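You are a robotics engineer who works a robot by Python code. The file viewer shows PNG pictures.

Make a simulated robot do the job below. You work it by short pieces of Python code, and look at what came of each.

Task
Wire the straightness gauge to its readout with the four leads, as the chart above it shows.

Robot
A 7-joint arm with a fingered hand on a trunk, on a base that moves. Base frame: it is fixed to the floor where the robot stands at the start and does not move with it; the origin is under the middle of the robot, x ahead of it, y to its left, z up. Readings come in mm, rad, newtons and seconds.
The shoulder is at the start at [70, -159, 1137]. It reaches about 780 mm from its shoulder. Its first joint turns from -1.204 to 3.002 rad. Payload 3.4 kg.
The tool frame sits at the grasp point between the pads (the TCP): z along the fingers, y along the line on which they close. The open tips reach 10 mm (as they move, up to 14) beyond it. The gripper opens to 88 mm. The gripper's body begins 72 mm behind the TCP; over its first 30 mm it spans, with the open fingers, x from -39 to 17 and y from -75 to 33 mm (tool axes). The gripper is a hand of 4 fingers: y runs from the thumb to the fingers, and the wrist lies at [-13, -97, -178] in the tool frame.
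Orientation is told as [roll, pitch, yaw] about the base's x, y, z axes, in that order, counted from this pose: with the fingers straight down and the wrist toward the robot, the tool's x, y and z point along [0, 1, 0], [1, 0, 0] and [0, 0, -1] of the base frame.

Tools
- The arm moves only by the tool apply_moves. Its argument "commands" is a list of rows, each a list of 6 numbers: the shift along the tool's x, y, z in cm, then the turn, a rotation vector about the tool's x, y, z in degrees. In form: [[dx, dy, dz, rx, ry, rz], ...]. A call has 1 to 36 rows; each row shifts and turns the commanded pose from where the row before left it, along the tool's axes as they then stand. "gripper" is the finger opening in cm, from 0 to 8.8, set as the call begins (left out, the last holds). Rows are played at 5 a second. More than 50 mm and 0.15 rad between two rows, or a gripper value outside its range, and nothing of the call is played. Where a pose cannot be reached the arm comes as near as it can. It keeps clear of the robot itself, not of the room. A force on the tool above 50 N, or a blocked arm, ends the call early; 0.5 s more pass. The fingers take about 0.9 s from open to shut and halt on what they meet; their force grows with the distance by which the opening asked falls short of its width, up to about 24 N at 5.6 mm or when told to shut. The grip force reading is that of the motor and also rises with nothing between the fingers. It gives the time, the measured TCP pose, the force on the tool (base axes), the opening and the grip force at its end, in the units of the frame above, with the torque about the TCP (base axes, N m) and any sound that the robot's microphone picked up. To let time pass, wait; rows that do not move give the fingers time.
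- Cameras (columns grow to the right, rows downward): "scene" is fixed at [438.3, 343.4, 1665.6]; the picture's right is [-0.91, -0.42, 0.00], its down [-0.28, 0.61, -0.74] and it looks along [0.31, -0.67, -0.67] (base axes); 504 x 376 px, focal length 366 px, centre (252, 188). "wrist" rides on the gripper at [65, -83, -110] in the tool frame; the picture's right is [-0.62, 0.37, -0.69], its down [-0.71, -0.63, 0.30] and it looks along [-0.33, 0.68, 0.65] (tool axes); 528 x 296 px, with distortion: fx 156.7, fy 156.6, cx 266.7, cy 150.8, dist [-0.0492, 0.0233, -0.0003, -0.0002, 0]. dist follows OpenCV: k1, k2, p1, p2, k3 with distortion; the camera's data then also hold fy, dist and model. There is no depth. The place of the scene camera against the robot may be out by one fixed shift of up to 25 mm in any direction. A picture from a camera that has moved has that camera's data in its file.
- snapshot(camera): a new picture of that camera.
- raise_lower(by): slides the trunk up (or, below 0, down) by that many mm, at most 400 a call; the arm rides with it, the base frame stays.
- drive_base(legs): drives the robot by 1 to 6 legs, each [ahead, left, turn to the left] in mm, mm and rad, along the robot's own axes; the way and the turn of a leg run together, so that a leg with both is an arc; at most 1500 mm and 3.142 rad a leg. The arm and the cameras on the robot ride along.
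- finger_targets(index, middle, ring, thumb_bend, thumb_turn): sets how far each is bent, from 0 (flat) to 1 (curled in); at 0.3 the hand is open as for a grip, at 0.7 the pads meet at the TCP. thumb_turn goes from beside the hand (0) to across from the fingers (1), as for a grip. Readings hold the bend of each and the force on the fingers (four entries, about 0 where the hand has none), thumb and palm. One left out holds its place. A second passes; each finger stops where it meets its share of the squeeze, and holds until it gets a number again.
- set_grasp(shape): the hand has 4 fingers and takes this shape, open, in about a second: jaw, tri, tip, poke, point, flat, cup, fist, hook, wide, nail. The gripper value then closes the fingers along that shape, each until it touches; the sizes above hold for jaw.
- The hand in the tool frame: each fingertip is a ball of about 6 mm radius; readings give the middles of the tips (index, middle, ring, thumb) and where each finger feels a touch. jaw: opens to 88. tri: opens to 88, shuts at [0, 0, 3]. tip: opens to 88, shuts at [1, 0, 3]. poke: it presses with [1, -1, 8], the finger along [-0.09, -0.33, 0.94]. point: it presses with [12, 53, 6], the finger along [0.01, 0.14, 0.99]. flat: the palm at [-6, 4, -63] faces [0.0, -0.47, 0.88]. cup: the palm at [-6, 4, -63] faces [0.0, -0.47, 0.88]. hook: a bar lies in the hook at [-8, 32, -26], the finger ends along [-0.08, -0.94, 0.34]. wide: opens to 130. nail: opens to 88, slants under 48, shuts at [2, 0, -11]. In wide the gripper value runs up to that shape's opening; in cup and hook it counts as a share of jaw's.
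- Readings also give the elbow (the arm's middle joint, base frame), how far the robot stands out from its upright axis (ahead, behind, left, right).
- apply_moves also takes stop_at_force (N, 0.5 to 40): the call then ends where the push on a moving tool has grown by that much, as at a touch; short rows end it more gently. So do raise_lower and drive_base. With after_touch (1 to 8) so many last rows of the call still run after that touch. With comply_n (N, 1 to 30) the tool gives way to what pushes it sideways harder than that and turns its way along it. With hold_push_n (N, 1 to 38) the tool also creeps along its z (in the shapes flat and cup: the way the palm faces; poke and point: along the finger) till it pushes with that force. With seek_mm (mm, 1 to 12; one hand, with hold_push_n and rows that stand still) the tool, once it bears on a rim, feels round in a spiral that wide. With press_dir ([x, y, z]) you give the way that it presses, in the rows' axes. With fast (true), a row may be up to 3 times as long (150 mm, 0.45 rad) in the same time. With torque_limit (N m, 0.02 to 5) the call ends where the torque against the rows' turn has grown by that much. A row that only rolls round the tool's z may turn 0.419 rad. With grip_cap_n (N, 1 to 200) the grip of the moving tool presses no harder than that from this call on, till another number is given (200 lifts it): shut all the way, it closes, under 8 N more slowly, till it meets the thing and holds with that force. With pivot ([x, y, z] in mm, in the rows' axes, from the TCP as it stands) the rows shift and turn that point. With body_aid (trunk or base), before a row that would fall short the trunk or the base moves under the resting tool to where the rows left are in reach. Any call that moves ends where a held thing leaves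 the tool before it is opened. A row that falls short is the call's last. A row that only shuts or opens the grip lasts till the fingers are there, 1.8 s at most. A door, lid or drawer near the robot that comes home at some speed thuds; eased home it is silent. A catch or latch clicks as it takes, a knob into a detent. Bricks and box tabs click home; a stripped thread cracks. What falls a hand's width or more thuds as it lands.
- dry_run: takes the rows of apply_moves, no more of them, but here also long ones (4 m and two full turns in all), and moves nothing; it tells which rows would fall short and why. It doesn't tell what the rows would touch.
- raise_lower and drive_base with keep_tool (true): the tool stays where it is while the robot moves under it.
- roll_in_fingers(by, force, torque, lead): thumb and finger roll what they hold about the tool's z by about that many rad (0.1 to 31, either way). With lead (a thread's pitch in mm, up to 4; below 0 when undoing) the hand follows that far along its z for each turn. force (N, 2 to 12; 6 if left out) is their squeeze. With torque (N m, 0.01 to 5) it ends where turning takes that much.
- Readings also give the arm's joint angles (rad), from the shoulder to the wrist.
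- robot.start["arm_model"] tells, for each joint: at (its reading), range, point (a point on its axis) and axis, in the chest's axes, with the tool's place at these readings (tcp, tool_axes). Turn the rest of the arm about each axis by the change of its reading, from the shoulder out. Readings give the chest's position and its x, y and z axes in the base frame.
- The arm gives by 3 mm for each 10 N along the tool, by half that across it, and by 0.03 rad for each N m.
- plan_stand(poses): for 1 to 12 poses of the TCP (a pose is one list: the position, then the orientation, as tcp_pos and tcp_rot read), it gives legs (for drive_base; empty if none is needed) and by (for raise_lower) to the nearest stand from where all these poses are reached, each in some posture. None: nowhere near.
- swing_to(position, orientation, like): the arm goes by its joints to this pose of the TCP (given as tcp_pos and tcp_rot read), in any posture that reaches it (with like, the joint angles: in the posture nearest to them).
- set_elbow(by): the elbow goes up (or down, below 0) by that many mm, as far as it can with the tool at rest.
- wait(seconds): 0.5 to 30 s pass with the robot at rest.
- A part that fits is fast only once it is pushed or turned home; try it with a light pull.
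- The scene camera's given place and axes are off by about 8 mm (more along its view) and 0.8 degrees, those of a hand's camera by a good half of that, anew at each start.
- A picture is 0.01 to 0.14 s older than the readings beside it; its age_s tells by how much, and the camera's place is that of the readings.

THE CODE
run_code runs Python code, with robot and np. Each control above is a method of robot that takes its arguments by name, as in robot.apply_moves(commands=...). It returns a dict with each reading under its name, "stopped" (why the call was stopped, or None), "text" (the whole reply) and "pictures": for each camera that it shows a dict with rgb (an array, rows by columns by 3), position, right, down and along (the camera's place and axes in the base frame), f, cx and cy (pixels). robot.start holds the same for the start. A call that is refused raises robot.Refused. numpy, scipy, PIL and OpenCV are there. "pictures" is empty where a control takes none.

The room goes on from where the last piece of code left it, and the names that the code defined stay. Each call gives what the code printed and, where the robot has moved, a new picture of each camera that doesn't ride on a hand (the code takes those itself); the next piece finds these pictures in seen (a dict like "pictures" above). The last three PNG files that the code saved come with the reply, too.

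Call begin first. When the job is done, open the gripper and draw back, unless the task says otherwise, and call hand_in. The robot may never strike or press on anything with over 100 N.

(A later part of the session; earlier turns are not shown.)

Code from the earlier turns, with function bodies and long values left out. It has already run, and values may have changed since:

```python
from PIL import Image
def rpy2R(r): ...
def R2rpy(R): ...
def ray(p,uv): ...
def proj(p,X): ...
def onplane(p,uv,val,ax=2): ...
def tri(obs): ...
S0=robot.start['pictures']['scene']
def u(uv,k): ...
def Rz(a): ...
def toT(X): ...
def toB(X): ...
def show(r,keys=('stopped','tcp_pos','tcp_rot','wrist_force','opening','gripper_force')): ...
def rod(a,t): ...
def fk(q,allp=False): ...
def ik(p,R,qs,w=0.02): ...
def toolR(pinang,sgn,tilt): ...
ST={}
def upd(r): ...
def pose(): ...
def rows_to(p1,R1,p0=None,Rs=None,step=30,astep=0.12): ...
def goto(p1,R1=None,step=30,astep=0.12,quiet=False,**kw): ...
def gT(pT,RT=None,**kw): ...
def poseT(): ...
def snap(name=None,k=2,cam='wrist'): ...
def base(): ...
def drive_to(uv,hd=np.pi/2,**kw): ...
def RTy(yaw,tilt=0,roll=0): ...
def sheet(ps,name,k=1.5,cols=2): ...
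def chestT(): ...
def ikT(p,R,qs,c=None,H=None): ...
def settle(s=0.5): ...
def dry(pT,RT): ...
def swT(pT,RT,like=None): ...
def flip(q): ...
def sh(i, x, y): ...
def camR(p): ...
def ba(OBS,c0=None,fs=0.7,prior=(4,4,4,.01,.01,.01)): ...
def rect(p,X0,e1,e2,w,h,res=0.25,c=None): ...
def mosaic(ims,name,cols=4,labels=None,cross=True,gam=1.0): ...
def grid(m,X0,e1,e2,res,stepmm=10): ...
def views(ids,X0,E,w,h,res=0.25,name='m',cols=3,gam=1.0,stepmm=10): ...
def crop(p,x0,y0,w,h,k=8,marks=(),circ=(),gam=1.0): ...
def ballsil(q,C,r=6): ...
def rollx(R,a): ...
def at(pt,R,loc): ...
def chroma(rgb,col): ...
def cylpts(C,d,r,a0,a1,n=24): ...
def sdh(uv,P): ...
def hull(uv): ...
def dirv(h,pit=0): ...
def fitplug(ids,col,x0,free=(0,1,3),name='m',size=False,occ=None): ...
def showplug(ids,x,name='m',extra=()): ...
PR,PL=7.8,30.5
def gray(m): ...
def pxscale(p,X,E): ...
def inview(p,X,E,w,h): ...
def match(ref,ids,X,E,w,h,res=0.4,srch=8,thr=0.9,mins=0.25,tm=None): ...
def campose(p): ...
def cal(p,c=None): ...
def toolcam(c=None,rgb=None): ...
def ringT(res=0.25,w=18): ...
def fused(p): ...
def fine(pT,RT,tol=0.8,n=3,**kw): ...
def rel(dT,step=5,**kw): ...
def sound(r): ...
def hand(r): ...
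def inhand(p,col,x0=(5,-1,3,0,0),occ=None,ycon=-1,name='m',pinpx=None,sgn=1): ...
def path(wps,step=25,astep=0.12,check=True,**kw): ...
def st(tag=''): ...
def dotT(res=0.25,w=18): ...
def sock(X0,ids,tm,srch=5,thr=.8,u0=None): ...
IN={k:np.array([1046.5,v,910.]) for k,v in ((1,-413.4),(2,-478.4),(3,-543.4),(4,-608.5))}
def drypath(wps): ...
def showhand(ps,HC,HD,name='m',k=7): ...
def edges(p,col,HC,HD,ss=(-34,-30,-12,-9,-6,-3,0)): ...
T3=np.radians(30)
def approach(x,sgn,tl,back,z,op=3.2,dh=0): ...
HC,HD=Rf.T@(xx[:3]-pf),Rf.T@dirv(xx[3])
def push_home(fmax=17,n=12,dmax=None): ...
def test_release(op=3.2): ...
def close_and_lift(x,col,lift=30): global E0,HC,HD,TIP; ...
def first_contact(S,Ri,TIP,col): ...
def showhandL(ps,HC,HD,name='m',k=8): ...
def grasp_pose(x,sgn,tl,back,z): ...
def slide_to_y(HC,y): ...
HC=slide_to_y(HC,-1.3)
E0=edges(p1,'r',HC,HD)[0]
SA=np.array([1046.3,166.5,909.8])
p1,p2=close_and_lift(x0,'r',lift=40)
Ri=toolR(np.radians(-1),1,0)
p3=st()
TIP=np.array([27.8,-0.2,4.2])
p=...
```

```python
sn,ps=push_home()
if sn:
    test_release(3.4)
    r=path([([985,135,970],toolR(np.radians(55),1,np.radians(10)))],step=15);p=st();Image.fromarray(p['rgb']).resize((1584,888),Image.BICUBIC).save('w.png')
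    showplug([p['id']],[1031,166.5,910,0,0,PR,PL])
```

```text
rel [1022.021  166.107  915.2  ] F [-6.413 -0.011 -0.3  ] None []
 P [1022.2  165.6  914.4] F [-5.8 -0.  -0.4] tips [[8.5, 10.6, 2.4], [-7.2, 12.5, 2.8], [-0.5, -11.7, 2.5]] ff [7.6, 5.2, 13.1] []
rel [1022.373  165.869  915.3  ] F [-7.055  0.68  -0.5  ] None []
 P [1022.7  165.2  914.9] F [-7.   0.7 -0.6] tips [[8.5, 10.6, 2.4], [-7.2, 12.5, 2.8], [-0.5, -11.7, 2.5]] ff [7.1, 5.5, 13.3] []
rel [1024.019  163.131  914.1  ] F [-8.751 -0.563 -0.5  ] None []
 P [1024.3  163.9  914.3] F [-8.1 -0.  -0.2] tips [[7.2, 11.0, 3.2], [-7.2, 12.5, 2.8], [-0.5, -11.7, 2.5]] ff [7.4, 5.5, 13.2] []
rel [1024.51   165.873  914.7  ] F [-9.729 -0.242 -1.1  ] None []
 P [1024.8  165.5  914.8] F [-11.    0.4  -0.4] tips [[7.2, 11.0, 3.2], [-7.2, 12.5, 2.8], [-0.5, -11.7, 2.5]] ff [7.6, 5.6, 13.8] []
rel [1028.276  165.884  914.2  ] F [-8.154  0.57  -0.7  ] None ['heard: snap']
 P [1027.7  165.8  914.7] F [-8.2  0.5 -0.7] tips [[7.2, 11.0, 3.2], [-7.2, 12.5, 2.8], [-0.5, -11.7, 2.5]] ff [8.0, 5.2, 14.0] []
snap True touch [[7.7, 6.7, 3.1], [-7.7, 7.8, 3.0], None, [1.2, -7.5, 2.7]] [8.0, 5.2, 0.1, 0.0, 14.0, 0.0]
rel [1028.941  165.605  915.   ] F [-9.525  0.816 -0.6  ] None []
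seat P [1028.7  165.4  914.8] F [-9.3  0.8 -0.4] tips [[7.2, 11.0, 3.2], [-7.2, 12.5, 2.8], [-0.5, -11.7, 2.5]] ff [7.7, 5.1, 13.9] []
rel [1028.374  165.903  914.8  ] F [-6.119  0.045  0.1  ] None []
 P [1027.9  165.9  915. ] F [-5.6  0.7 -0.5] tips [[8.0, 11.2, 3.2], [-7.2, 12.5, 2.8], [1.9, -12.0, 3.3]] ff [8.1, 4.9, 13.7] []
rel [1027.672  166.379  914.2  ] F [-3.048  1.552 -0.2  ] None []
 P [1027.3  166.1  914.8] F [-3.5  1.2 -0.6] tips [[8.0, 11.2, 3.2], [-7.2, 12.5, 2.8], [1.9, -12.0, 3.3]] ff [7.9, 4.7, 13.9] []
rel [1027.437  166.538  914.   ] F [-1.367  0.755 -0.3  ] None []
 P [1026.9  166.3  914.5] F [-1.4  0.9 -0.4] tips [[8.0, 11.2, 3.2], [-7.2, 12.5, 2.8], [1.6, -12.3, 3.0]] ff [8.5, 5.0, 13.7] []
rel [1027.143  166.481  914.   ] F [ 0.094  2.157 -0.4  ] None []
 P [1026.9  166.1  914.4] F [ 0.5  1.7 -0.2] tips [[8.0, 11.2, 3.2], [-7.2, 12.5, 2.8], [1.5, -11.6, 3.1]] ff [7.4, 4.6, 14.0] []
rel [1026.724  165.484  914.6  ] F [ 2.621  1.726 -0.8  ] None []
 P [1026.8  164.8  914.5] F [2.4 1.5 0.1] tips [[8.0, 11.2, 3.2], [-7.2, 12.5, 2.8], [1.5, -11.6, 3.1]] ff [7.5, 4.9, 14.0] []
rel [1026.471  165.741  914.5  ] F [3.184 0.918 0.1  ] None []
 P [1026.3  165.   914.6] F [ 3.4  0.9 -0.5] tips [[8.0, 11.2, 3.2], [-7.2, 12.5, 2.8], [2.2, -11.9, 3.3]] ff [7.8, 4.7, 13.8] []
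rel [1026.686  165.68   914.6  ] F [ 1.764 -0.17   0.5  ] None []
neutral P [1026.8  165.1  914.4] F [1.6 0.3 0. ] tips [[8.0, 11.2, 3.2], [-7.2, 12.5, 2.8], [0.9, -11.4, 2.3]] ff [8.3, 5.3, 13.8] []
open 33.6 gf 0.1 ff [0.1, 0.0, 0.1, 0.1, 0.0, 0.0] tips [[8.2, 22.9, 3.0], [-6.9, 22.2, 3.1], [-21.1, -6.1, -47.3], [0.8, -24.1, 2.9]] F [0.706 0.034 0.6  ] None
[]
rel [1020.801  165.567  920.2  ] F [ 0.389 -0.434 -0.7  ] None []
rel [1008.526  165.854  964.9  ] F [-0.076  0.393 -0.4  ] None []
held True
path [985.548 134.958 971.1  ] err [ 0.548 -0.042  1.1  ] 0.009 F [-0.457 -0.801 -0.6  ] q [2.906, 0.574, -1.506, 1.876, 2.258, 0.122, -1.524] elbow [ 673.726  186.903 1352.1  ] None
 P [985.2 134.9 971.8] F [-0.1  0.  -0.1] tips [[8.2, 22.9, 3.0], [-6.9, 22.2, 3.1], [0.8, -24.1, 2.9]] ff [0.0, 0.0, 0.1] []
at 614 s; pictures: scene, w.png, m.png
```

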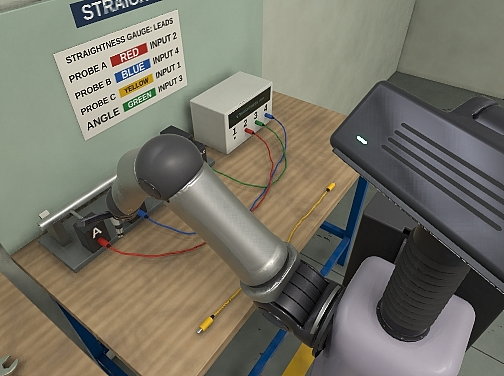

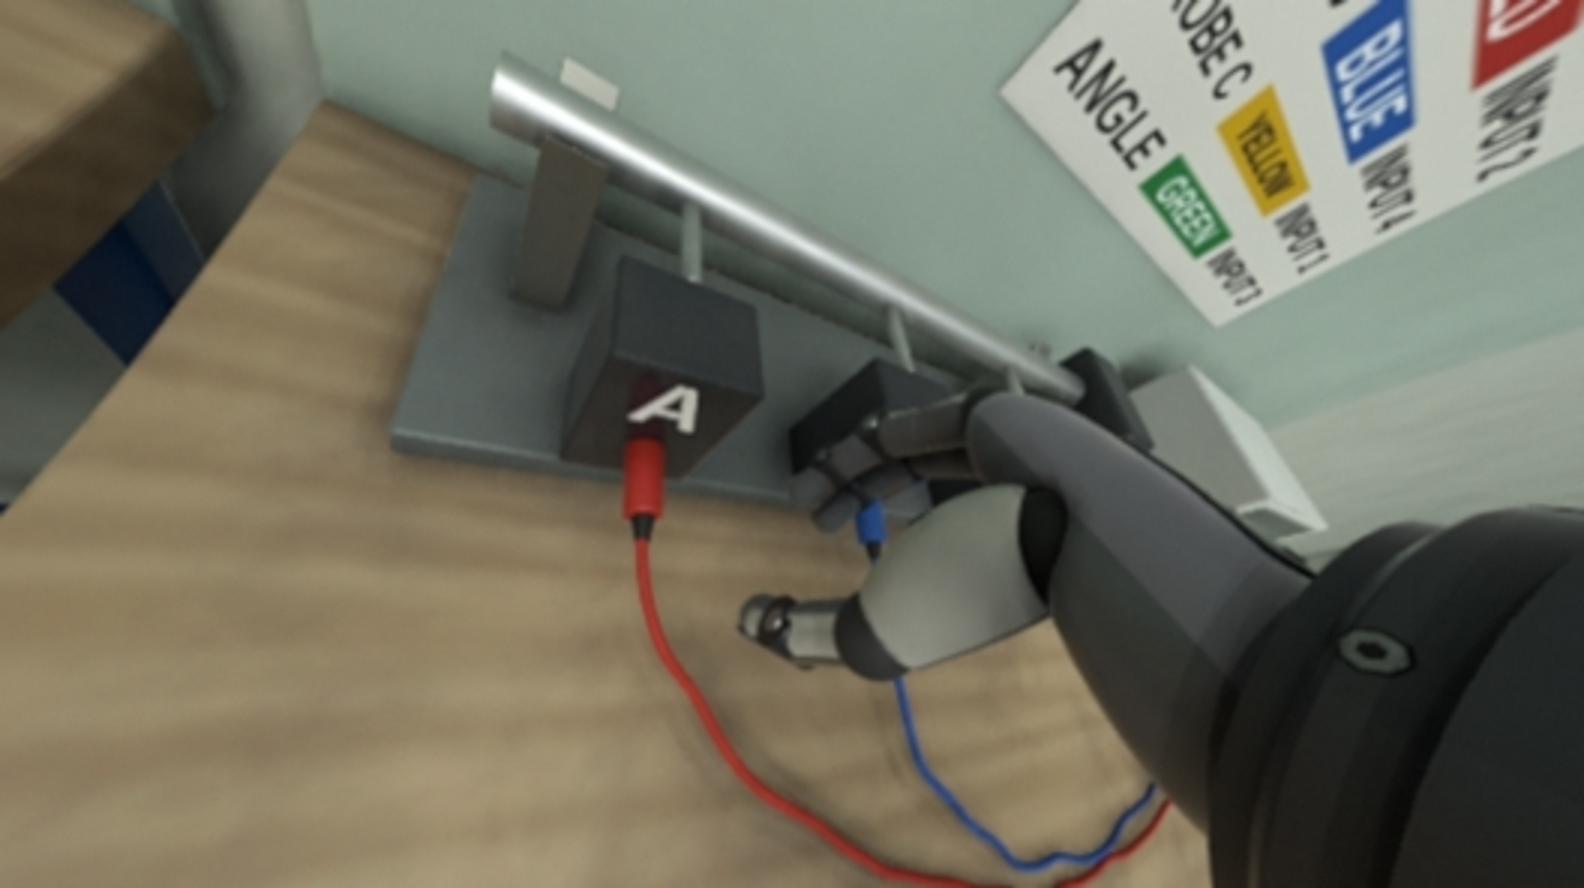

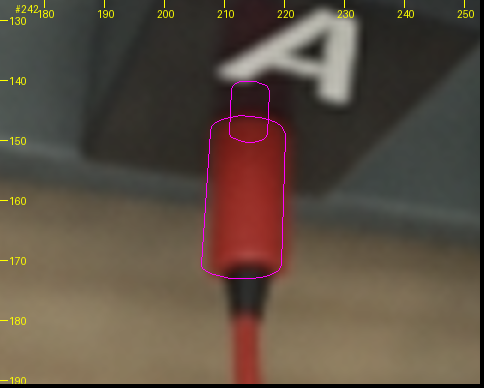

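```python
r=path([([930,130,1020],toolR(np.radians(75),1,0))])
r=swT([910,130,1030],toolR(np.radians(90),1,0),[1.8,0.45,-1.7,2.05,1.95,-1.15,-1.05])
upd(robot.set_grasp(shape='tip'))
drive_to([160,-330])
print(poseT()[0])
r=path([([700,-430,990],toolR(np.radians(-90),-1,0)),([685,-440,940],toolR(np.radians(-90),-1,0))],gripper=3.0);pa=st()
r=path([([675,-465,915],toolR(np.radians(-88),-1,T3))]);pb=st()
sheet([pa,pb],'w',k=2,cols=1)
```

```text
path [ 929.358  132.197 1018.6  ] err [-0.642  2.197 -1.4  ] 0.018 F [-0.88  0.34 -0.3 ] q [2.962, 0.318, -1.555, 2.075, 2.847, 0.129, -2.529] elbow [ 607.883  183.506 1389.6  ] None
swing [ 909.775  130.772 1030.3  ] q [2.093, 0.405, -1.817, 2.142, 1.775, -1.042, -1.239] want [ 2.032  0.428 -1.814  2.133  1.807 -1.092 -1.223] 0.0 None
base (array([ 162.79 , -332.845]), 1.571) tcp [ 737.879 -271.633 1030.3  ] stop None
[ 737.879 -271.633 1030.3  ]
path [ 682.972 -440.441  938.4  ] err [-2.028 -0.441 -1.6  ] 0.002 F [ 0.57   0.212 -0.6  ] q [2.372, 0.988, -1.997, 2.157, 2.053, -1.246, -1.895] elbow [ 571.216 -183.931 1237.1  ] None
 P [ 682.8 -440.4  937.9] F [ 0.4  0.2 -0.1] tips [[-0.4, 19.6, 3.8], [-8.4, -2.7, -40.6], [0.7, -21.4, 3.1]] ff [0.1, 0.0, 0.0] []
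path [ 679.006 -464.829  917.1  ] err [4.006 0.171 2.1  ] 0.005 F [ 0.665 -0.279  0.2  ] q [2.128, 0.869, -1.628, 2.299, 2.529, -0.866, -2.414] elbow [ 556.021 -132.984 1218.9  ] None
 P [ 678.5 -464.5  916.9] F [-0.4 -0.2 -0.3] tips [[-0.4, 19.6, 3.8], [-8.4, -2.7, -40.6], [0.7, -21.4, 3.1]] ff [0.1, 0.1, 0.0] []
at 627 s; pictures: scene, w.png
```

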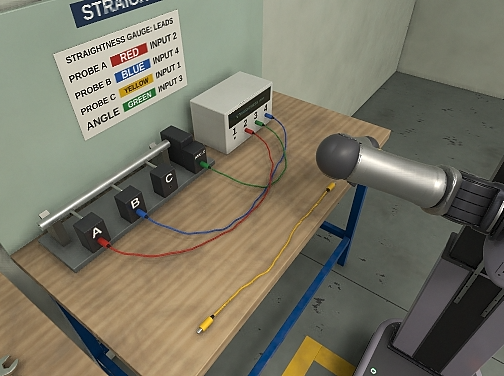

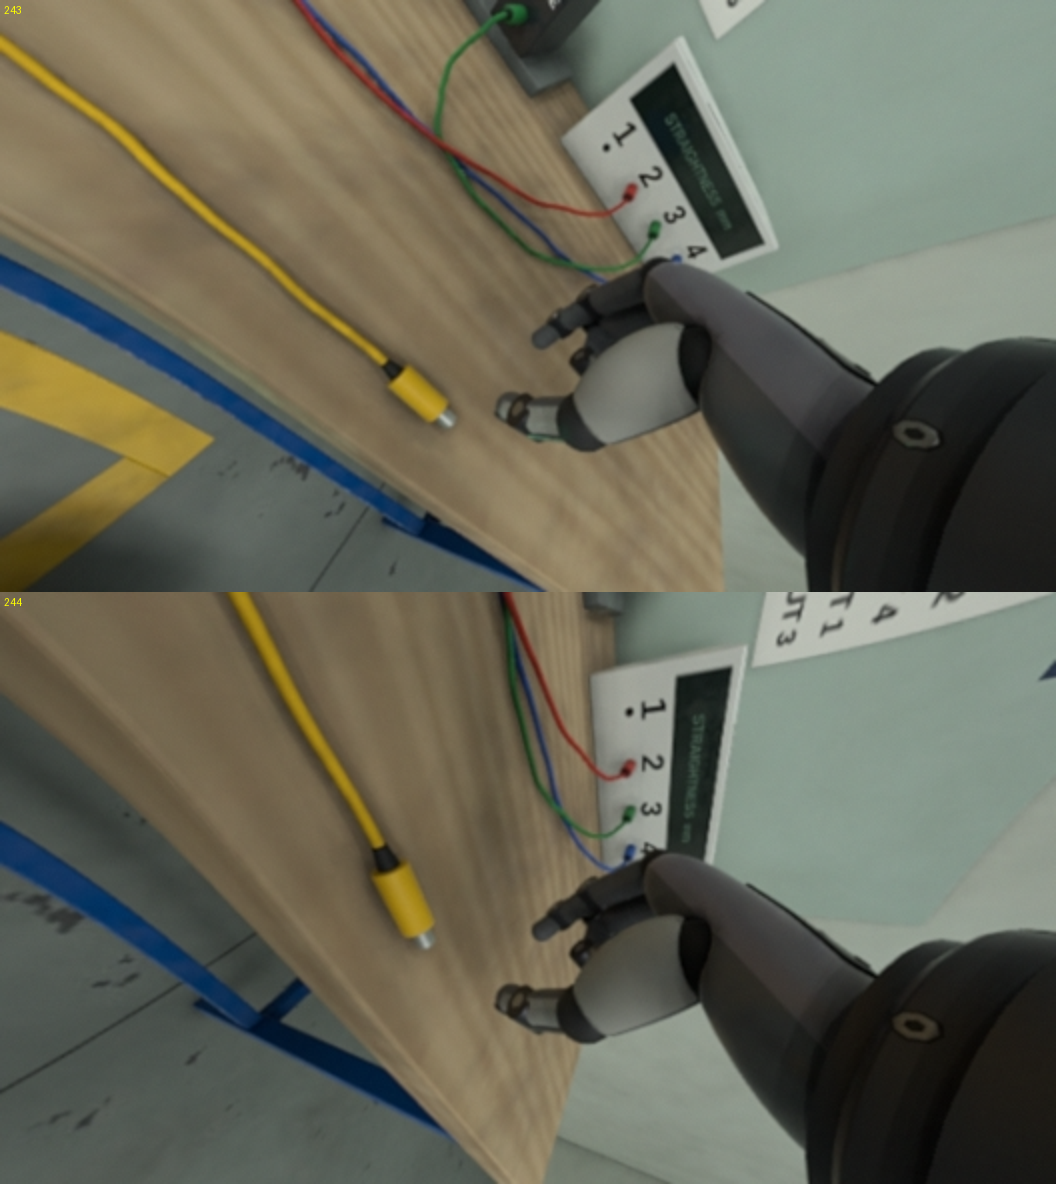

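```python
g=toT(onplane(cal(pa),u((418,394),2),868.3))
x=fitplug([pa['id'],pb['id']],'y',[*g,np.radians(-90)],free=(0,1,3),name='m1')
pg,Rg=grasp_pose(x,-1,T3,3.5,871.2)
drypath([(pg+[0,0,25],Rg),(pg,Rg),(pg+[0,0,40],Rg),(pg+[60,10,60],Rg)])
r=path([(pg+[0,0,25],Rg)],step=15)
gT(pg+[0,0,2],Rg,step=4,stop_at_force=3);p0=fine(pg,Rg)
pf,Rf=fused(p0);showhand([p0],Rf.T@(x[:3]-pf),Rf.T@dirv(x[3]));print(Rf.T@(x[:3]-pf),toT(ST['mean force']))
```

```text
plug [ 664.702 -423.953  868.3     -1.601    0.       7.8     30.5  ] heading deg -91.7 rms 0.094
5 every row is in reach
path [ 665.118 -417.5    897.2  ] err [-1.742  1.317  1.   ] 0.004 F [0.295 0.057 0.3  ] q [2.042, 0.719, -1.421, 2.375, 2.695, -0.724, -2.388] elbow [ 527.845  -97.669 1217.9  ] None
goto: T [ 666.308 -421.039  872.2  ] err [-0.552 -2.222 -1.   ] rot 0.007 F [0.336 0.37  0.5  ] stop None
fine [ 666.212 -418.242  871.02 ] err [-0.648  0.575 -0.18 ] 0.002 pic 247
[-3.637 -1.331  5.226] [ 0.226 -0.486 -0.06 ]
at 633 s; pictures: scene, m1.png, m.png
```

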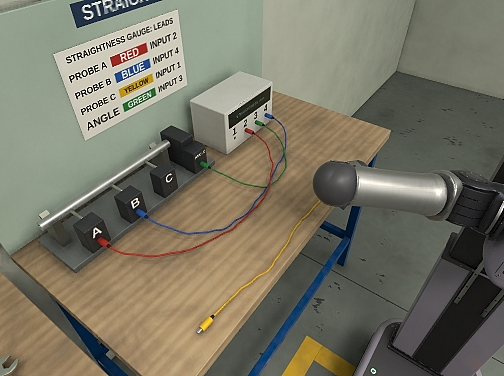

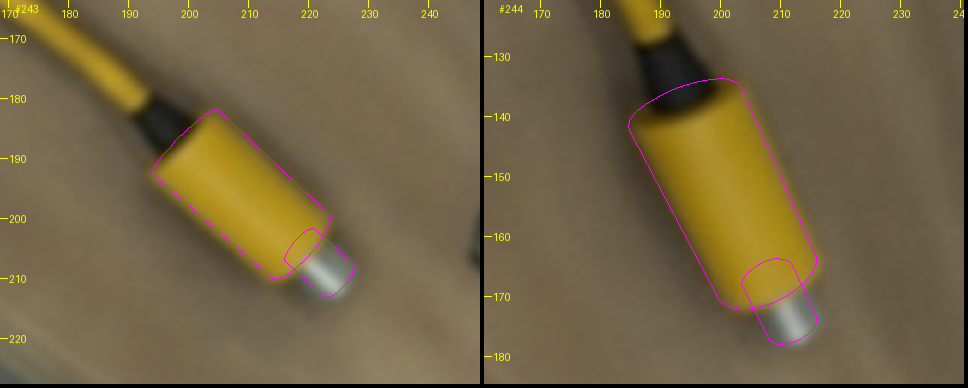

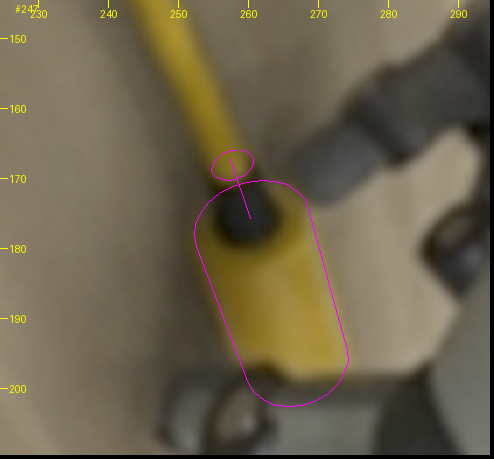

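```python
p1,p2=close_and_lift(x,'y');showhand([p0,p1,p2],HC,HD)
```

```text
open 9.4 gf 13.7 ff [12.8, 0.0, 0.1, 0.0, 12.9, 0.0] tips [[0.8, 10.0, 4.0], [-6.3, -1.7, -49.6], [-21.2, -5.3, -54.0], [1.9, -13.2, 1.7]] F [ 0.449 -0.219  0.1  ] None
[[1.2, 6.5, 3.0], None, None, [1.4, -9.1, 1.9]]
 P [ 666.3 -418.2  871. ] F [ 0.3 -0.1 -0. ] tips [[0.8, 10.0, 4.0], [-6.3, -1.7, -49.6], [0.6, -12.9, 2.9]] ff [13.1, 0.0, 13.0] []
plug [ 664.405 -423.222  868.3     -1.62     0.       7.8     30.5  ] heading deg -92.8 rms 0.103
fit [-3.042 -1.704  4.833] [-0.867 -0.018  0.498] [-26.016  -2.191  18.032] prior centre [-3.669 -1.384  5.192]
rel [ 668.317 -417.19   900.6  ] F [ 0.336  0.37  -0.4  ] None []
 P [ 668.2 -416.9  900.4] F [-0.1 -0.  -0.3] tips [[0.2, 10.1, 4.3], [-6.3, -1.7, -49.6], [-0.1, -12.9, 2.0]] ff [13.6, 0.1, 13.6] []
[[-3.2  -3.   -8.3  -8.1  -7.85 -6.55 -3.2 ]
 [ 2.6   2.95  8.75  8.    7.55  7.7   8.05]] 
 [[-1.85 -1.05  0.15  0.25  0.6  -0.2  -0.8 ]
 [-2.2  -1.95  0.15  0.3   0.3   0.2   0.25]]
at 638 s; pictures: scene, m.png
```

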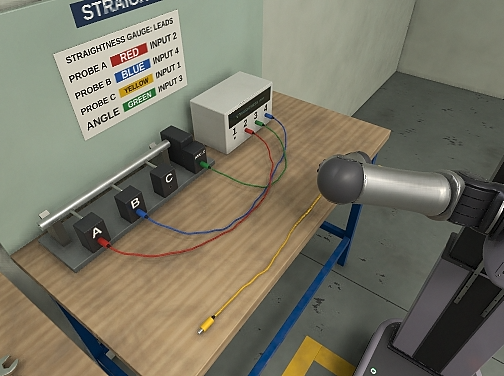

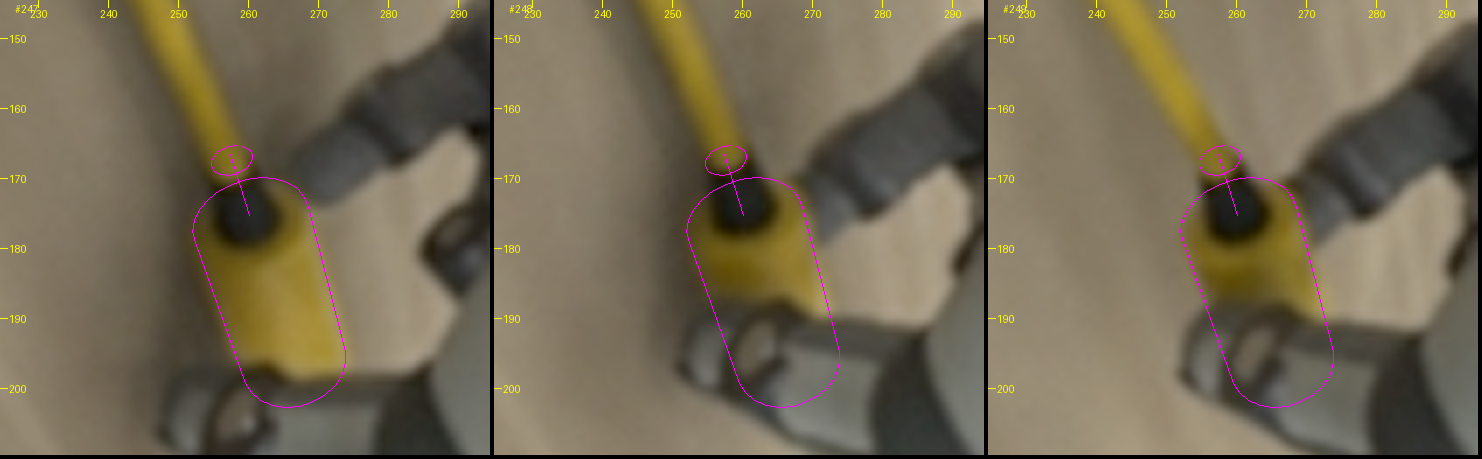

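```python
TIP=np.array([-26.0,-2.2,17.6])
r=path([([690,-425,945],Rg),([780,-435,965],toolR(np.radians(-65),-1,T3)),([870,-425,965],toolR(np.radians(-42),-1,T3))],step=12)
p=st();print((edges(p,'y',HC,HD)[0]-E0).T)
r=drive_to([290,-510],keep_tool=True);print(r['joint angles'])
p3=st();showhand([p1,p,p3],HC,HD)
Ri=toolR(np.radians(1),-1,T3);IN[1]=np.array([1046.3,-413.4,910.3])
drypath([([930,-413,945],toolR(np.radians(-12),-1,T3)),(at(IN[1]-[55,0,-8],Ri,TIP),Ri),(at(IN[1]+[14,0,0],Ri,TIP),Ri)])
```

```text
path [ 868.208 -427.219  965.3  ] err [-1.792 -2.219  0.3  ] 0.008 F [ 0.249 -0.767  0.3  ] q [2.166, 1.171, -1.861, 1.504, 2.173, -1.257, -2.372] elbow [ 590.166 -201.977 1192.3  ] None
 P [ 868.2 -426.2  965.5] F [-0.3 -0.4 -0.3] tips [[0.3, 10.0, 2.8], [-6.3, -1.7, -49.6], [0.2, -13.1, 1.8]] ff [14.0, 0.0, 13.7] []
[[-1.75 -1.2   0.    0.1   0.55  0.   -1.  ]
 [-1.7  -2.    0.15  0.05 -0.2  -0.5  -0.65]]
base (array([ 293.09 , -508.396]), 1.562) tcp [ 867.272 -423.937  965.6  ] stop None
[2.093, 0.417, -1.536, 2.265, 2.269, -1.054, -2.538]
 P [ 867.4 -423.4  965.7] F [-0.  -0.  -0.6] tips [[0.3, 10.0, 2.8], [-6.3, -1.7, -49.6], [0.2, -13.1, 1.8]] ff [13.7, 0.1, 13.8] []
6 every row is in reach
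at 649 s; pictures: scene, m.png
```

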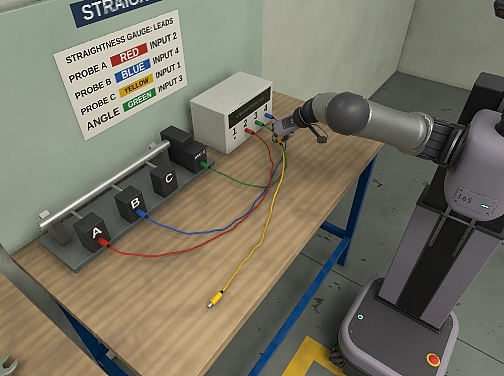

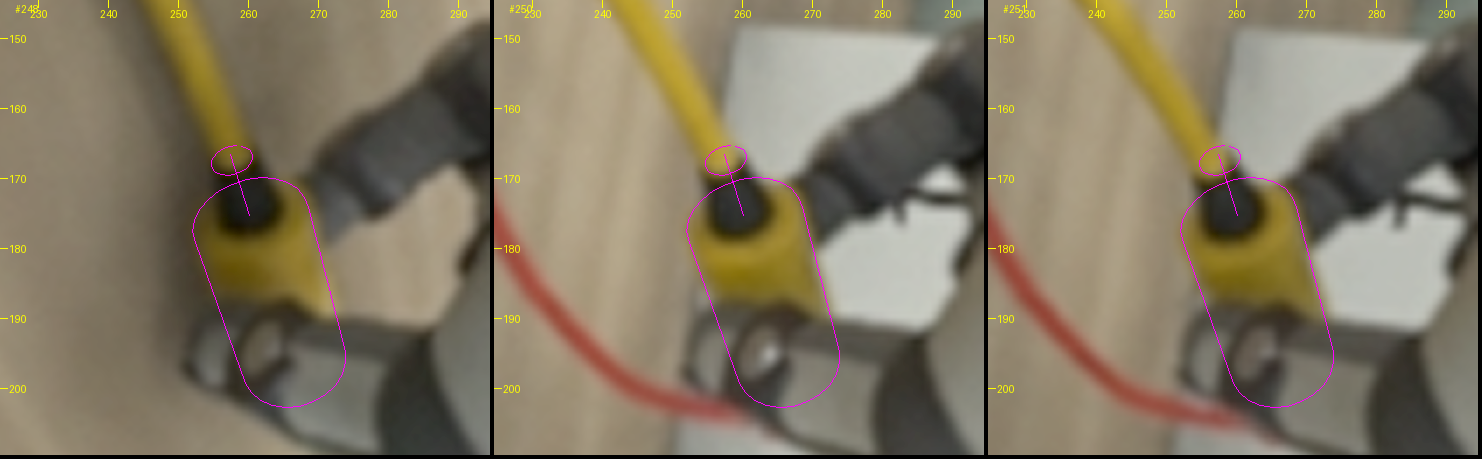

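```python
r=path([([930,-413,945],toolR(np.radians(-12),-1,T3)),(at(IN[1]-[55,0,-8],Ri,TIP),Ri)],step=12)
p3=st();Image.fromarray(p3['rgb']).resize((1584,888),Image.BICUBIC).save('w.png')
sock(IN[1],[p3['id']],dotT());print((edges(p3,'y',HC,HD)[0]-E0).T);showhand([p1,p2,p3],HC,HD)
```

```text
path [ 960.898 -413.568  919.4  ] err [ 0.948 -1.821 -1.142] 0.009 F [-0.687 -0.132 -0.9  ] q [2.093, 0.951, -1.522, 1.587, 2.011, -1.459, -2.883] elbow [ 695.159 -322.721 1208.   ] None
 P [ 960.3 -413.1  919.9] F [ 0.  -0.1  0.1] tips [[0.3, 10.0, 2.8], [-6.3, -1.7, -49.6], [0.2, -13.1, 1.8]] ff [13.7, 0.0, 13.5] []
    252 [1046.3   -413.657  910.07 ] scale 0.71
[[-0.95 -0.65  0.    0.15  0.45  0.25  1.1 ]
 [-2.05 -2.    0.4   0.45  0.55  1.6   1.6 ]]
at 652 s; pictures: scene, w.png, m.png
```

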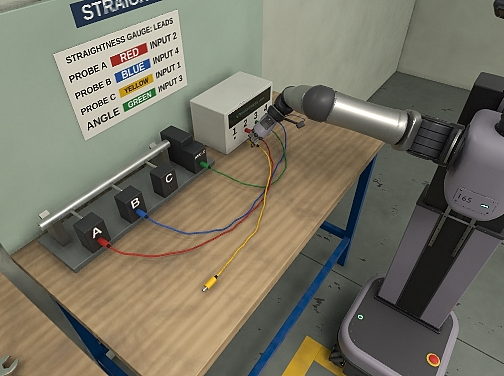

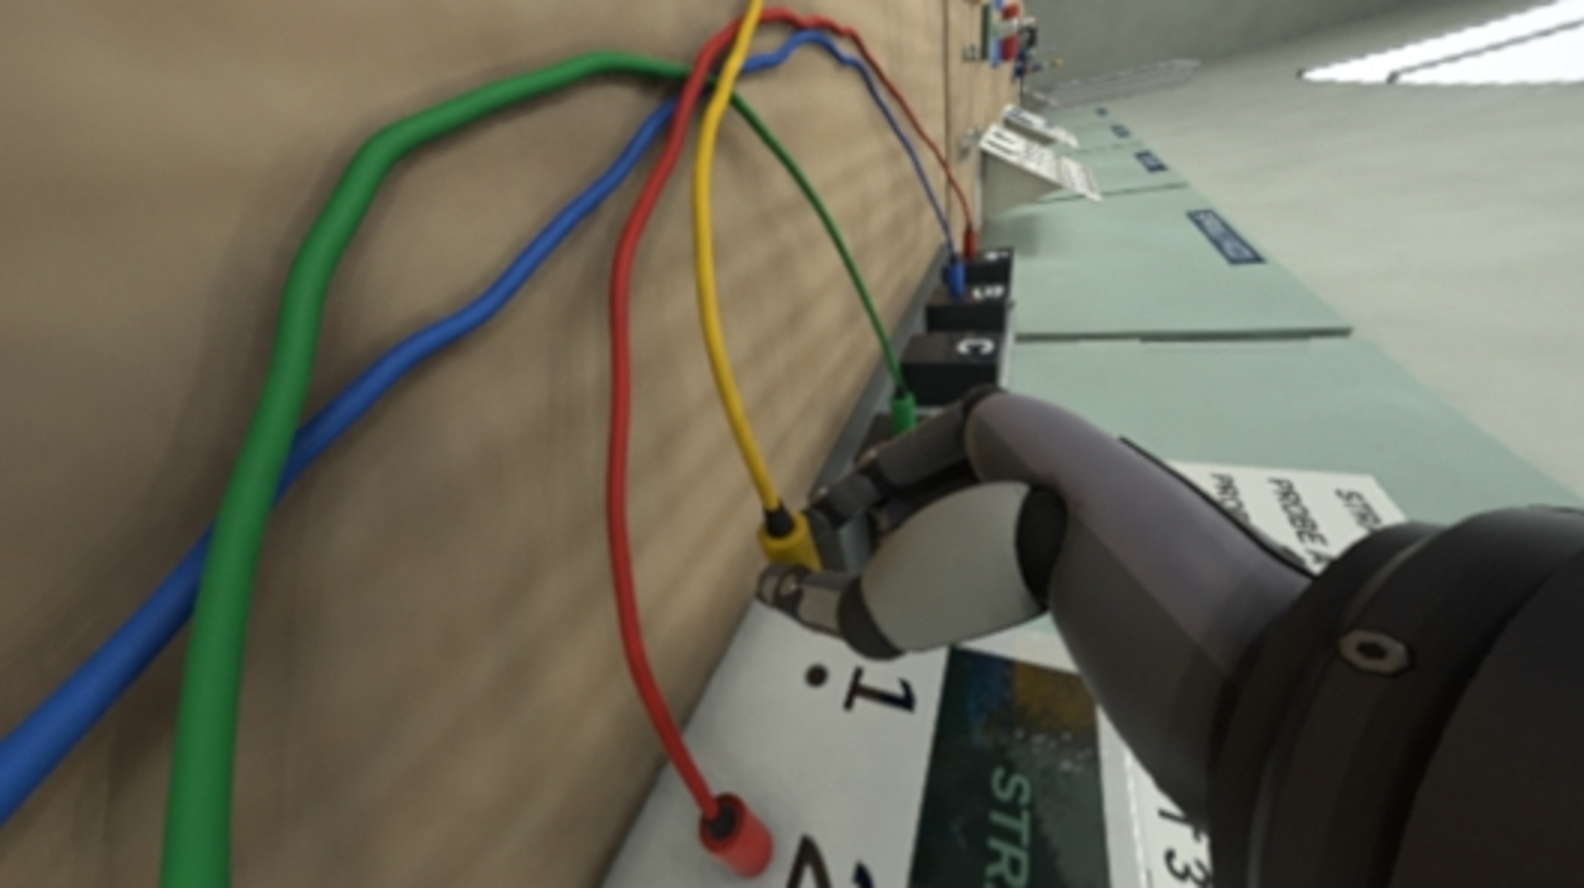

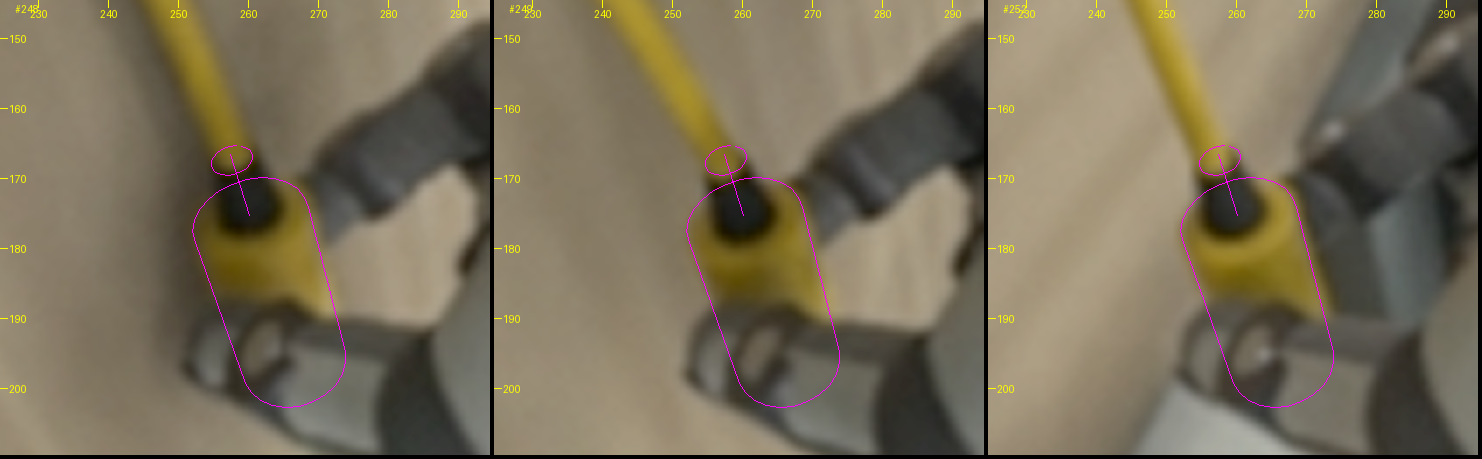

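```python
TIP=np.array([-26.2,-1.9,17.2])
first_contact(IN[1],Ri,TIP,'y')
```

```text
path [ 997.259 -410.954  913.5  ] err [0.277 1.092 1.404] 0.005 F [ 0.234 -0.159  0.1  ] q [2.086, 1.047, -1.496, 1.379, 1.997, -1.395, -2.801] elbow [ 708.219 -341.39  1192.8  ] None
fine [1008.495 -411.437  911.819] err [ 0.513  0.609 -0.277] 0.004 pic 255
[2.08, 1.086, -1.491, 1.3, 1.983, -1.377, -2.758] face at [1014.982 -412.046  912.096]
rel [1018.67  -411.623  913.   ] F [-0.684  0.378 -0.5  ] stopped in row 12: the force on the tool changed by as much as was asked; the commanded pose now lies on the r []
 P [1018.  -411.   912.4] F [-0.6 -0.  -0.2] tips [[0.5, 9.0, 2.3], [-6.3, -1.7, -49.6], [1.0, -12.9, 2.1]] ff [13.7, 0.0, 13.6] []
rel [1019.124 -411.332  913.5  ] F [-3.052  1.042 -0.4  ] None []
 P [1018.6 -410.6  912.2] F [-2.9  0.3 -0.6] tips [[0.5, 9.0, 2.3], [-6.3, -1.7, -49.6], [1.0, -12.9, 2.1]] ff [13.9, 0.1, 13.7] []
rel [1020.34  -411.301  911.3  ] F [-4.649 -0.181 -1.3  ] None []
 P [1019.9 -411.6  912.5] F [-3.7  0.  -0.6] tips [[0.5, 9.0, 2.3], [-6.3, -1.7, -49.6], [0.3, -12.9, 2.0]] ff [14.1, 0.0, 14.1] []
rel [1020.925 -411.698  911.1  ] F [-4.208 -1.42  -1.2  ] None []
 P [1021.  -412.1  911.9] F [-4.9 -0.1 -0.5] tips [[0.5, 9.0, 2.3], [-6.3, -1.7, -49.6], [0.8, -12.9, 1.6]] ff [14.2, 0.0, 14.3] []
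depth [ 5.983 -0.033 -0.272]
at 666 s; pictures: scene, m.png
```

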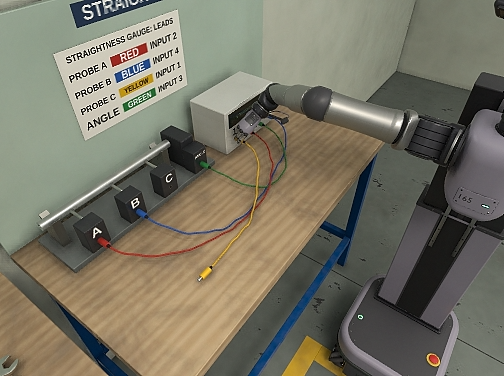

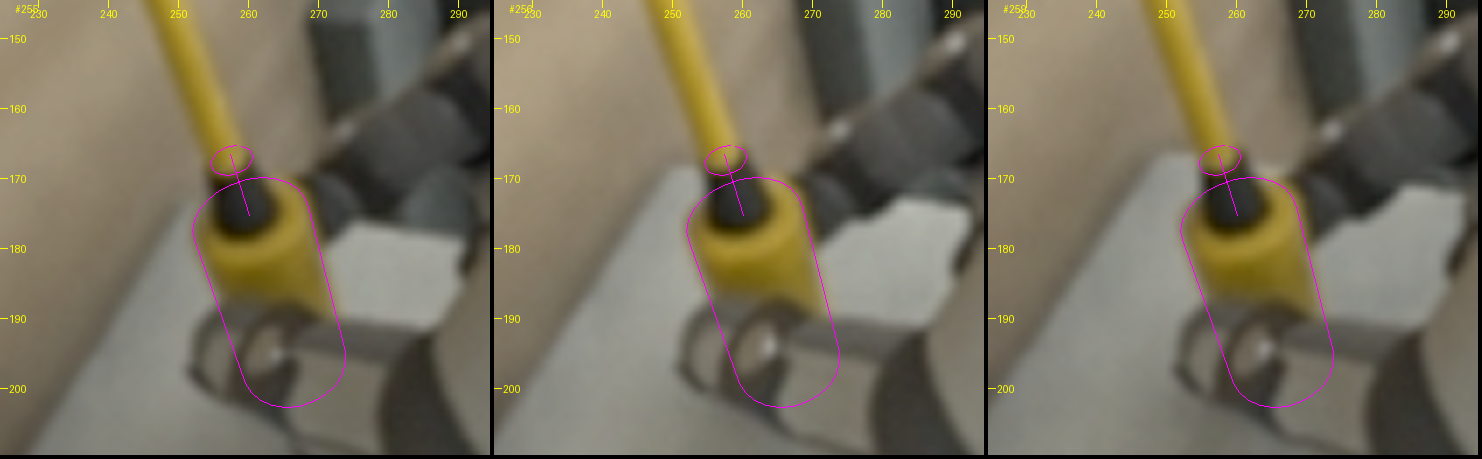

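```python
sn,ps=push_home()
if sn:
    test_release(3.0)
    r=path([([965,-470,985],toolR(np.radians(-75),-1,0))],step=15);p=st();Image.fromarray(p['rgb']).resize((1584,888),Image.BICUBIC).save('w.png')
    showplug([p['id']],[1031,-413.4,910.3,0,0,PR,PL])
else: showhand(ps[-3:],HC,HD)
```

```text
rel [1021.412 -412.113  911.7  ] F [-7.705  0.351 -0.2  ] None []
 P [1021.3 -410.6  912. ] F [-8.1 -0.1 -0.6] tips [[0.5, 9.0, 2.3], [-6.3, -1.7, -49.6], [0.8, -12.9, 1.6]] ff [14.4, 0.0, 14.5] []
rel [1023.652 -411.581  912.5  ] F [-9.635 -0.733 -0.1  ] None []
 P [1023.1 -411.   911.9] F [-9.8 -0.3 -0.2] tips [[0.5, 9.0, 2.3], [-6.3, -1.7, -49.6], [0.8, -12.9, 1.6]] ff [14.5, 0.0, 14.7] []
rel [1023.822 -412.465  911.7  ] F [-10.398  -0.472  -0.4  ] None []
 P [1023.5 -411.7  912.5] F [-11.2  -0.1  -0.4] tips [[0.5, 9.0, 2.3], [-6.3, -1.7, -49.6], [0.8, -12.9, 1.6]] ff [14.8, 0.0, 14.8] []
rel [1026.451 -412.366  911.7  ] F [-10.583   1.02    0.4  ] None ['heard: snap']
 P [1026.6 -411.8  912.3] F [-8.1 -0.5  0.1] tips [[0.5, 9.0, 2.3], [-6.3, -1.7, -49.6], [0.8, -12.9, 1.6]] ff [14.2, 0.0, 14.8] []
snap True touch [[0.9, 6.1, 2.8], None, None, [1.1, -9.3, 2.1]] [14.2, 0.0, 0.0, 0.1, 14.8, 0.0]
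rel [1027.924 -412.083  912.   ] F [-8.853 -1.092 -0.5  ] None []
seat P [1027.6 -411.6  911.6] F [-9.1 -0.2  0.3] tips [[0.5, 9.0, 2.3], [-6.3, -1.7, -49.6], [0.8, -12.9, 1.6]] ff [14.4, 0.0, 14.8] []
rel [1027.727 -412.121  912.1  ] F [-5.93  -0.937 -1.2  ] None []
 P [1027.  -411.7  912. ] F [-5.7 -0.9 -0.8] tips [[0.5, 9.0, 2.3], [-6.3, -1.7, -49.6], [-0.1, -12.6, 2.0]] ff [13.6, 0.0, 14.5] []
rel [1025.979 -412.559  913.9  ] F [-3.475 -0.465 -0.8  ] None []
 P [1025.9 -411.9  912.9] F [-3.1 -0.8 -1. ] tips [[0.5, 9.0, 2.3], [-6.3, -1.7, -49.6], [-0.1, -12.6, 2.0]] ff [13.6, 0.0, 14.4] []
rel [1025.782 -412.597  913.9  ] F [-2.432 -0.06  -1.6  ] None []
 P [1025.3 -411.9  913.4] F [-2.5 -0.3 -0.5] tips [[0.5, 9.0, 2.3], [-6.3, -1.7, -49.6], [-0.1, -12.6, 2.0]] ff [13.7, 0.0, 14.2] []
rel [1026.462 -413.484  911.5  ] F [ 2.278 -2.311  0.6  ] None []
 P [1026.  -412.7  912.1] F [ 3.1 -2.4  1.4] tips [[5.3, 8.9, 4.0], [-6.3, -1.7, -49.6], [0.8, -13.0, 1.9]] ff [11.7, 0.1, 14.4] []
rel [1028.211 -413.046  912.7  ] F [ 0.574 -1.926  1.4  ] None []
neutral P [1027.9 -411.7  913.2] F [ 0.2 -2.5  2.6] tips [[5.3, 8.9, 4.0], [-6.3, -1.7, -49.6], [2.1, -12.9, 2.2]] ff [12.0, 0.1, 14.7] []
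open 29.8 gf 0.0 ff [0.0, 0.0, 0.1, 0.0, 0.0, 0.0] tips [[0.1, 21.4, 3.4], [-7.3, -1.9, -39.9], [-21.2, -6.0, -45.7], [-0.2, -21.6, 3.2]] F [ 0.136 -0.178  0.5  ] None
[]
rel [1023.373 -412.246  917.2  ] F [-0.215  0.06  -0.4  ] None []
rel [1011.128 -410.527  962.6  ] F [-0.767 -0.249 -0.1  ] None []
held True
path [ 964.902 -471.454  984.7  ] err [-0.098 -1.454 -0.3  ] 0.004 F [0.159 0.234 0.3  ] q [2.157, 0.817, -1.747, 1.662, 1.864, -1.091, -1.417] elbow [ 673.815 -304.932 1236.4  ] None
 P [ 965.5 -470.8  984. ] F [0.1 0.1 0. ] tips [[0.1, 21.4, 3.4], [-7.3, -1.9, -39.9], [-0.2, -21.6, 3.2]] ff [0.0, 0.1, 0.0] []
at 690 s; pictures: scene, w.png, m.png
```

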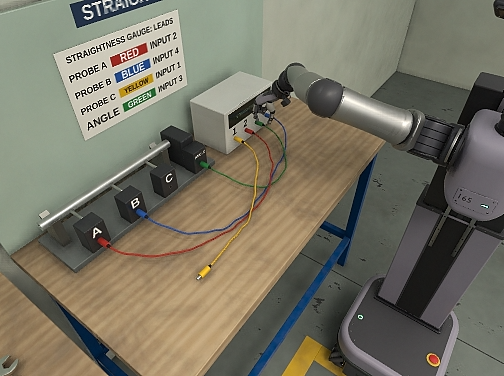

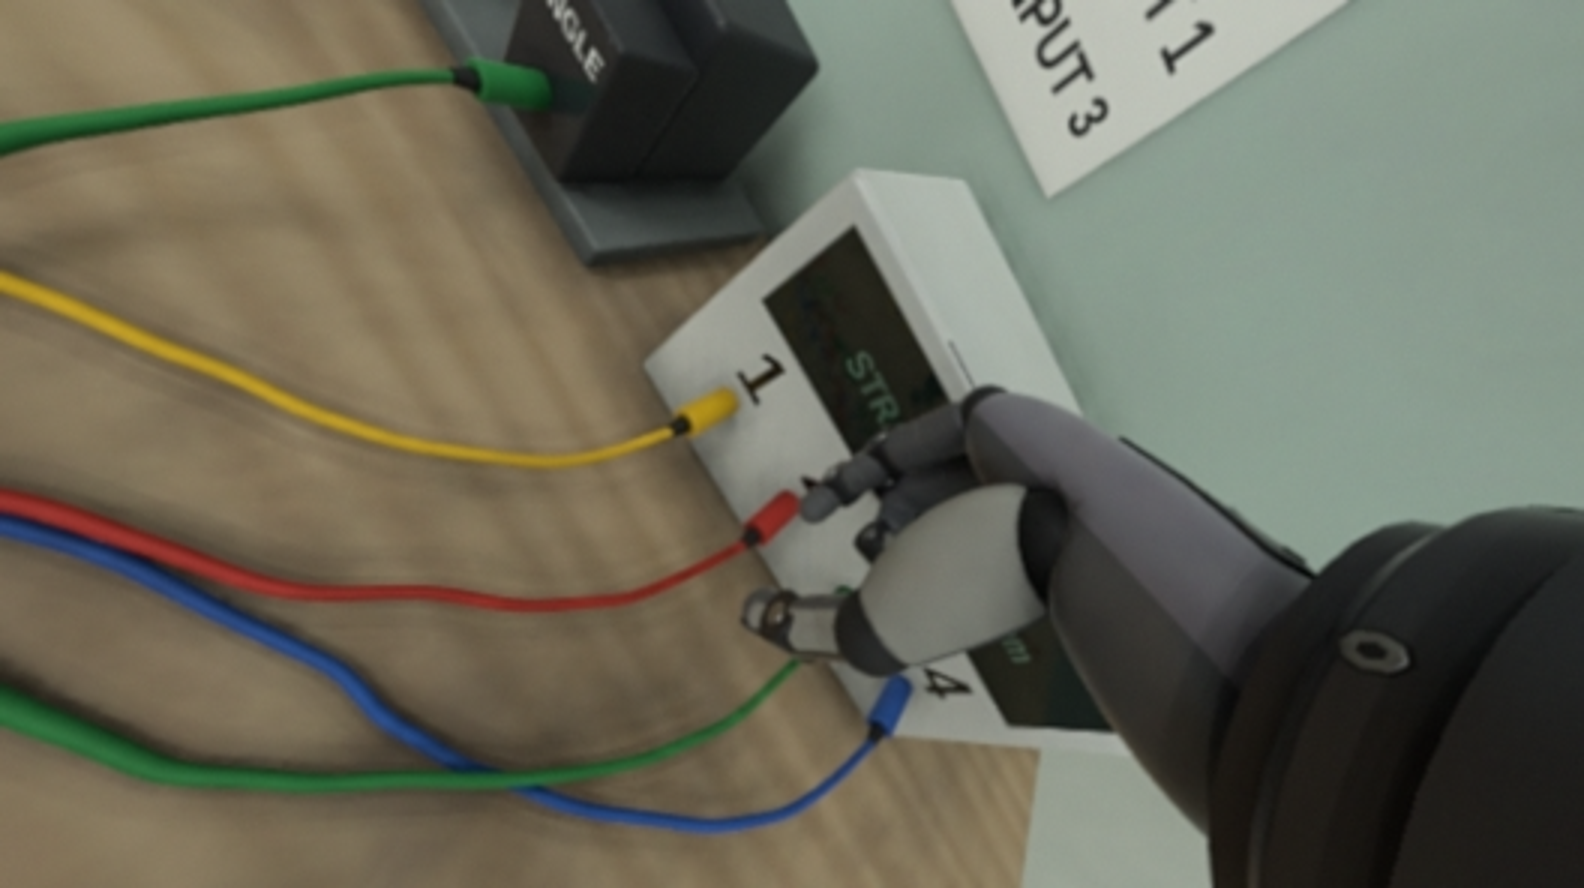

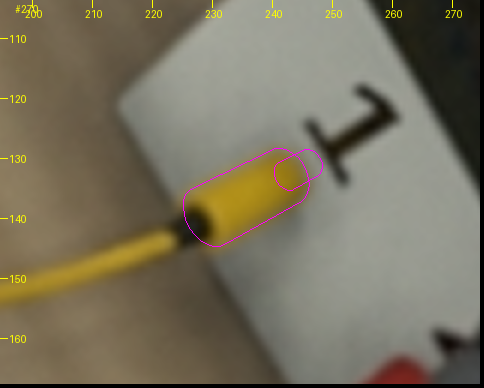

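```python
r=path([([880,-400,1010],toolR(np.radians(90),1,0))])
upd(robot.set_grasp(shape='tri'))
drive_to([265,-140])
r=path([([800,-20,980],toolR(np.radians(90),1,0)),([790,10,930],toolR(np.radians(92),1,0))],gripper=3.2);pa=st()
Image.fromarray(pa['rgb']).resize((1584,888),Image.BICUBIC).save('w.png')
print(toT(onplane(S0,(204,273),878)))
```

```text
path [ 879.626 -400.278 1011.8  ] err [-0.374 -0.278  1.8  ] 0.004 F [-0.261 -0.763 -0.1  ] q [2.03, 0.342, -1.681, 2.093, 1.805, -0.948, -1.108] elbow [ 572.203 -217.651 1252.9  ] None
base (array([ 261.653, -128.904]), 1.5739999999999998) tcp [ 847.306  -15.661 1010.8  ] stop None
path [791.901  10.853 929.1  ] err [ 1.901  0.853 -0.9  ] 0.002 F [ 0.079  0.117 -0.3  ] q [1.932, 0.227, -1.391, 2.316, 2.176, -0.864, -1.34] elbow [ 506.362  187.709 1225.4  ] None
 P [791.4  11.5 929.9] F [ 0.  -0.1 -0.1] tips [[7.2, 22.2, 4.1], [-8.9, 21.9, 2.9], [-0.3, -22.6, 1.8]] ff [0.1, 0.0, 0.0] []
[786.108  49.351 878.   ]
at 698 s; pictures: scene, w.png
```

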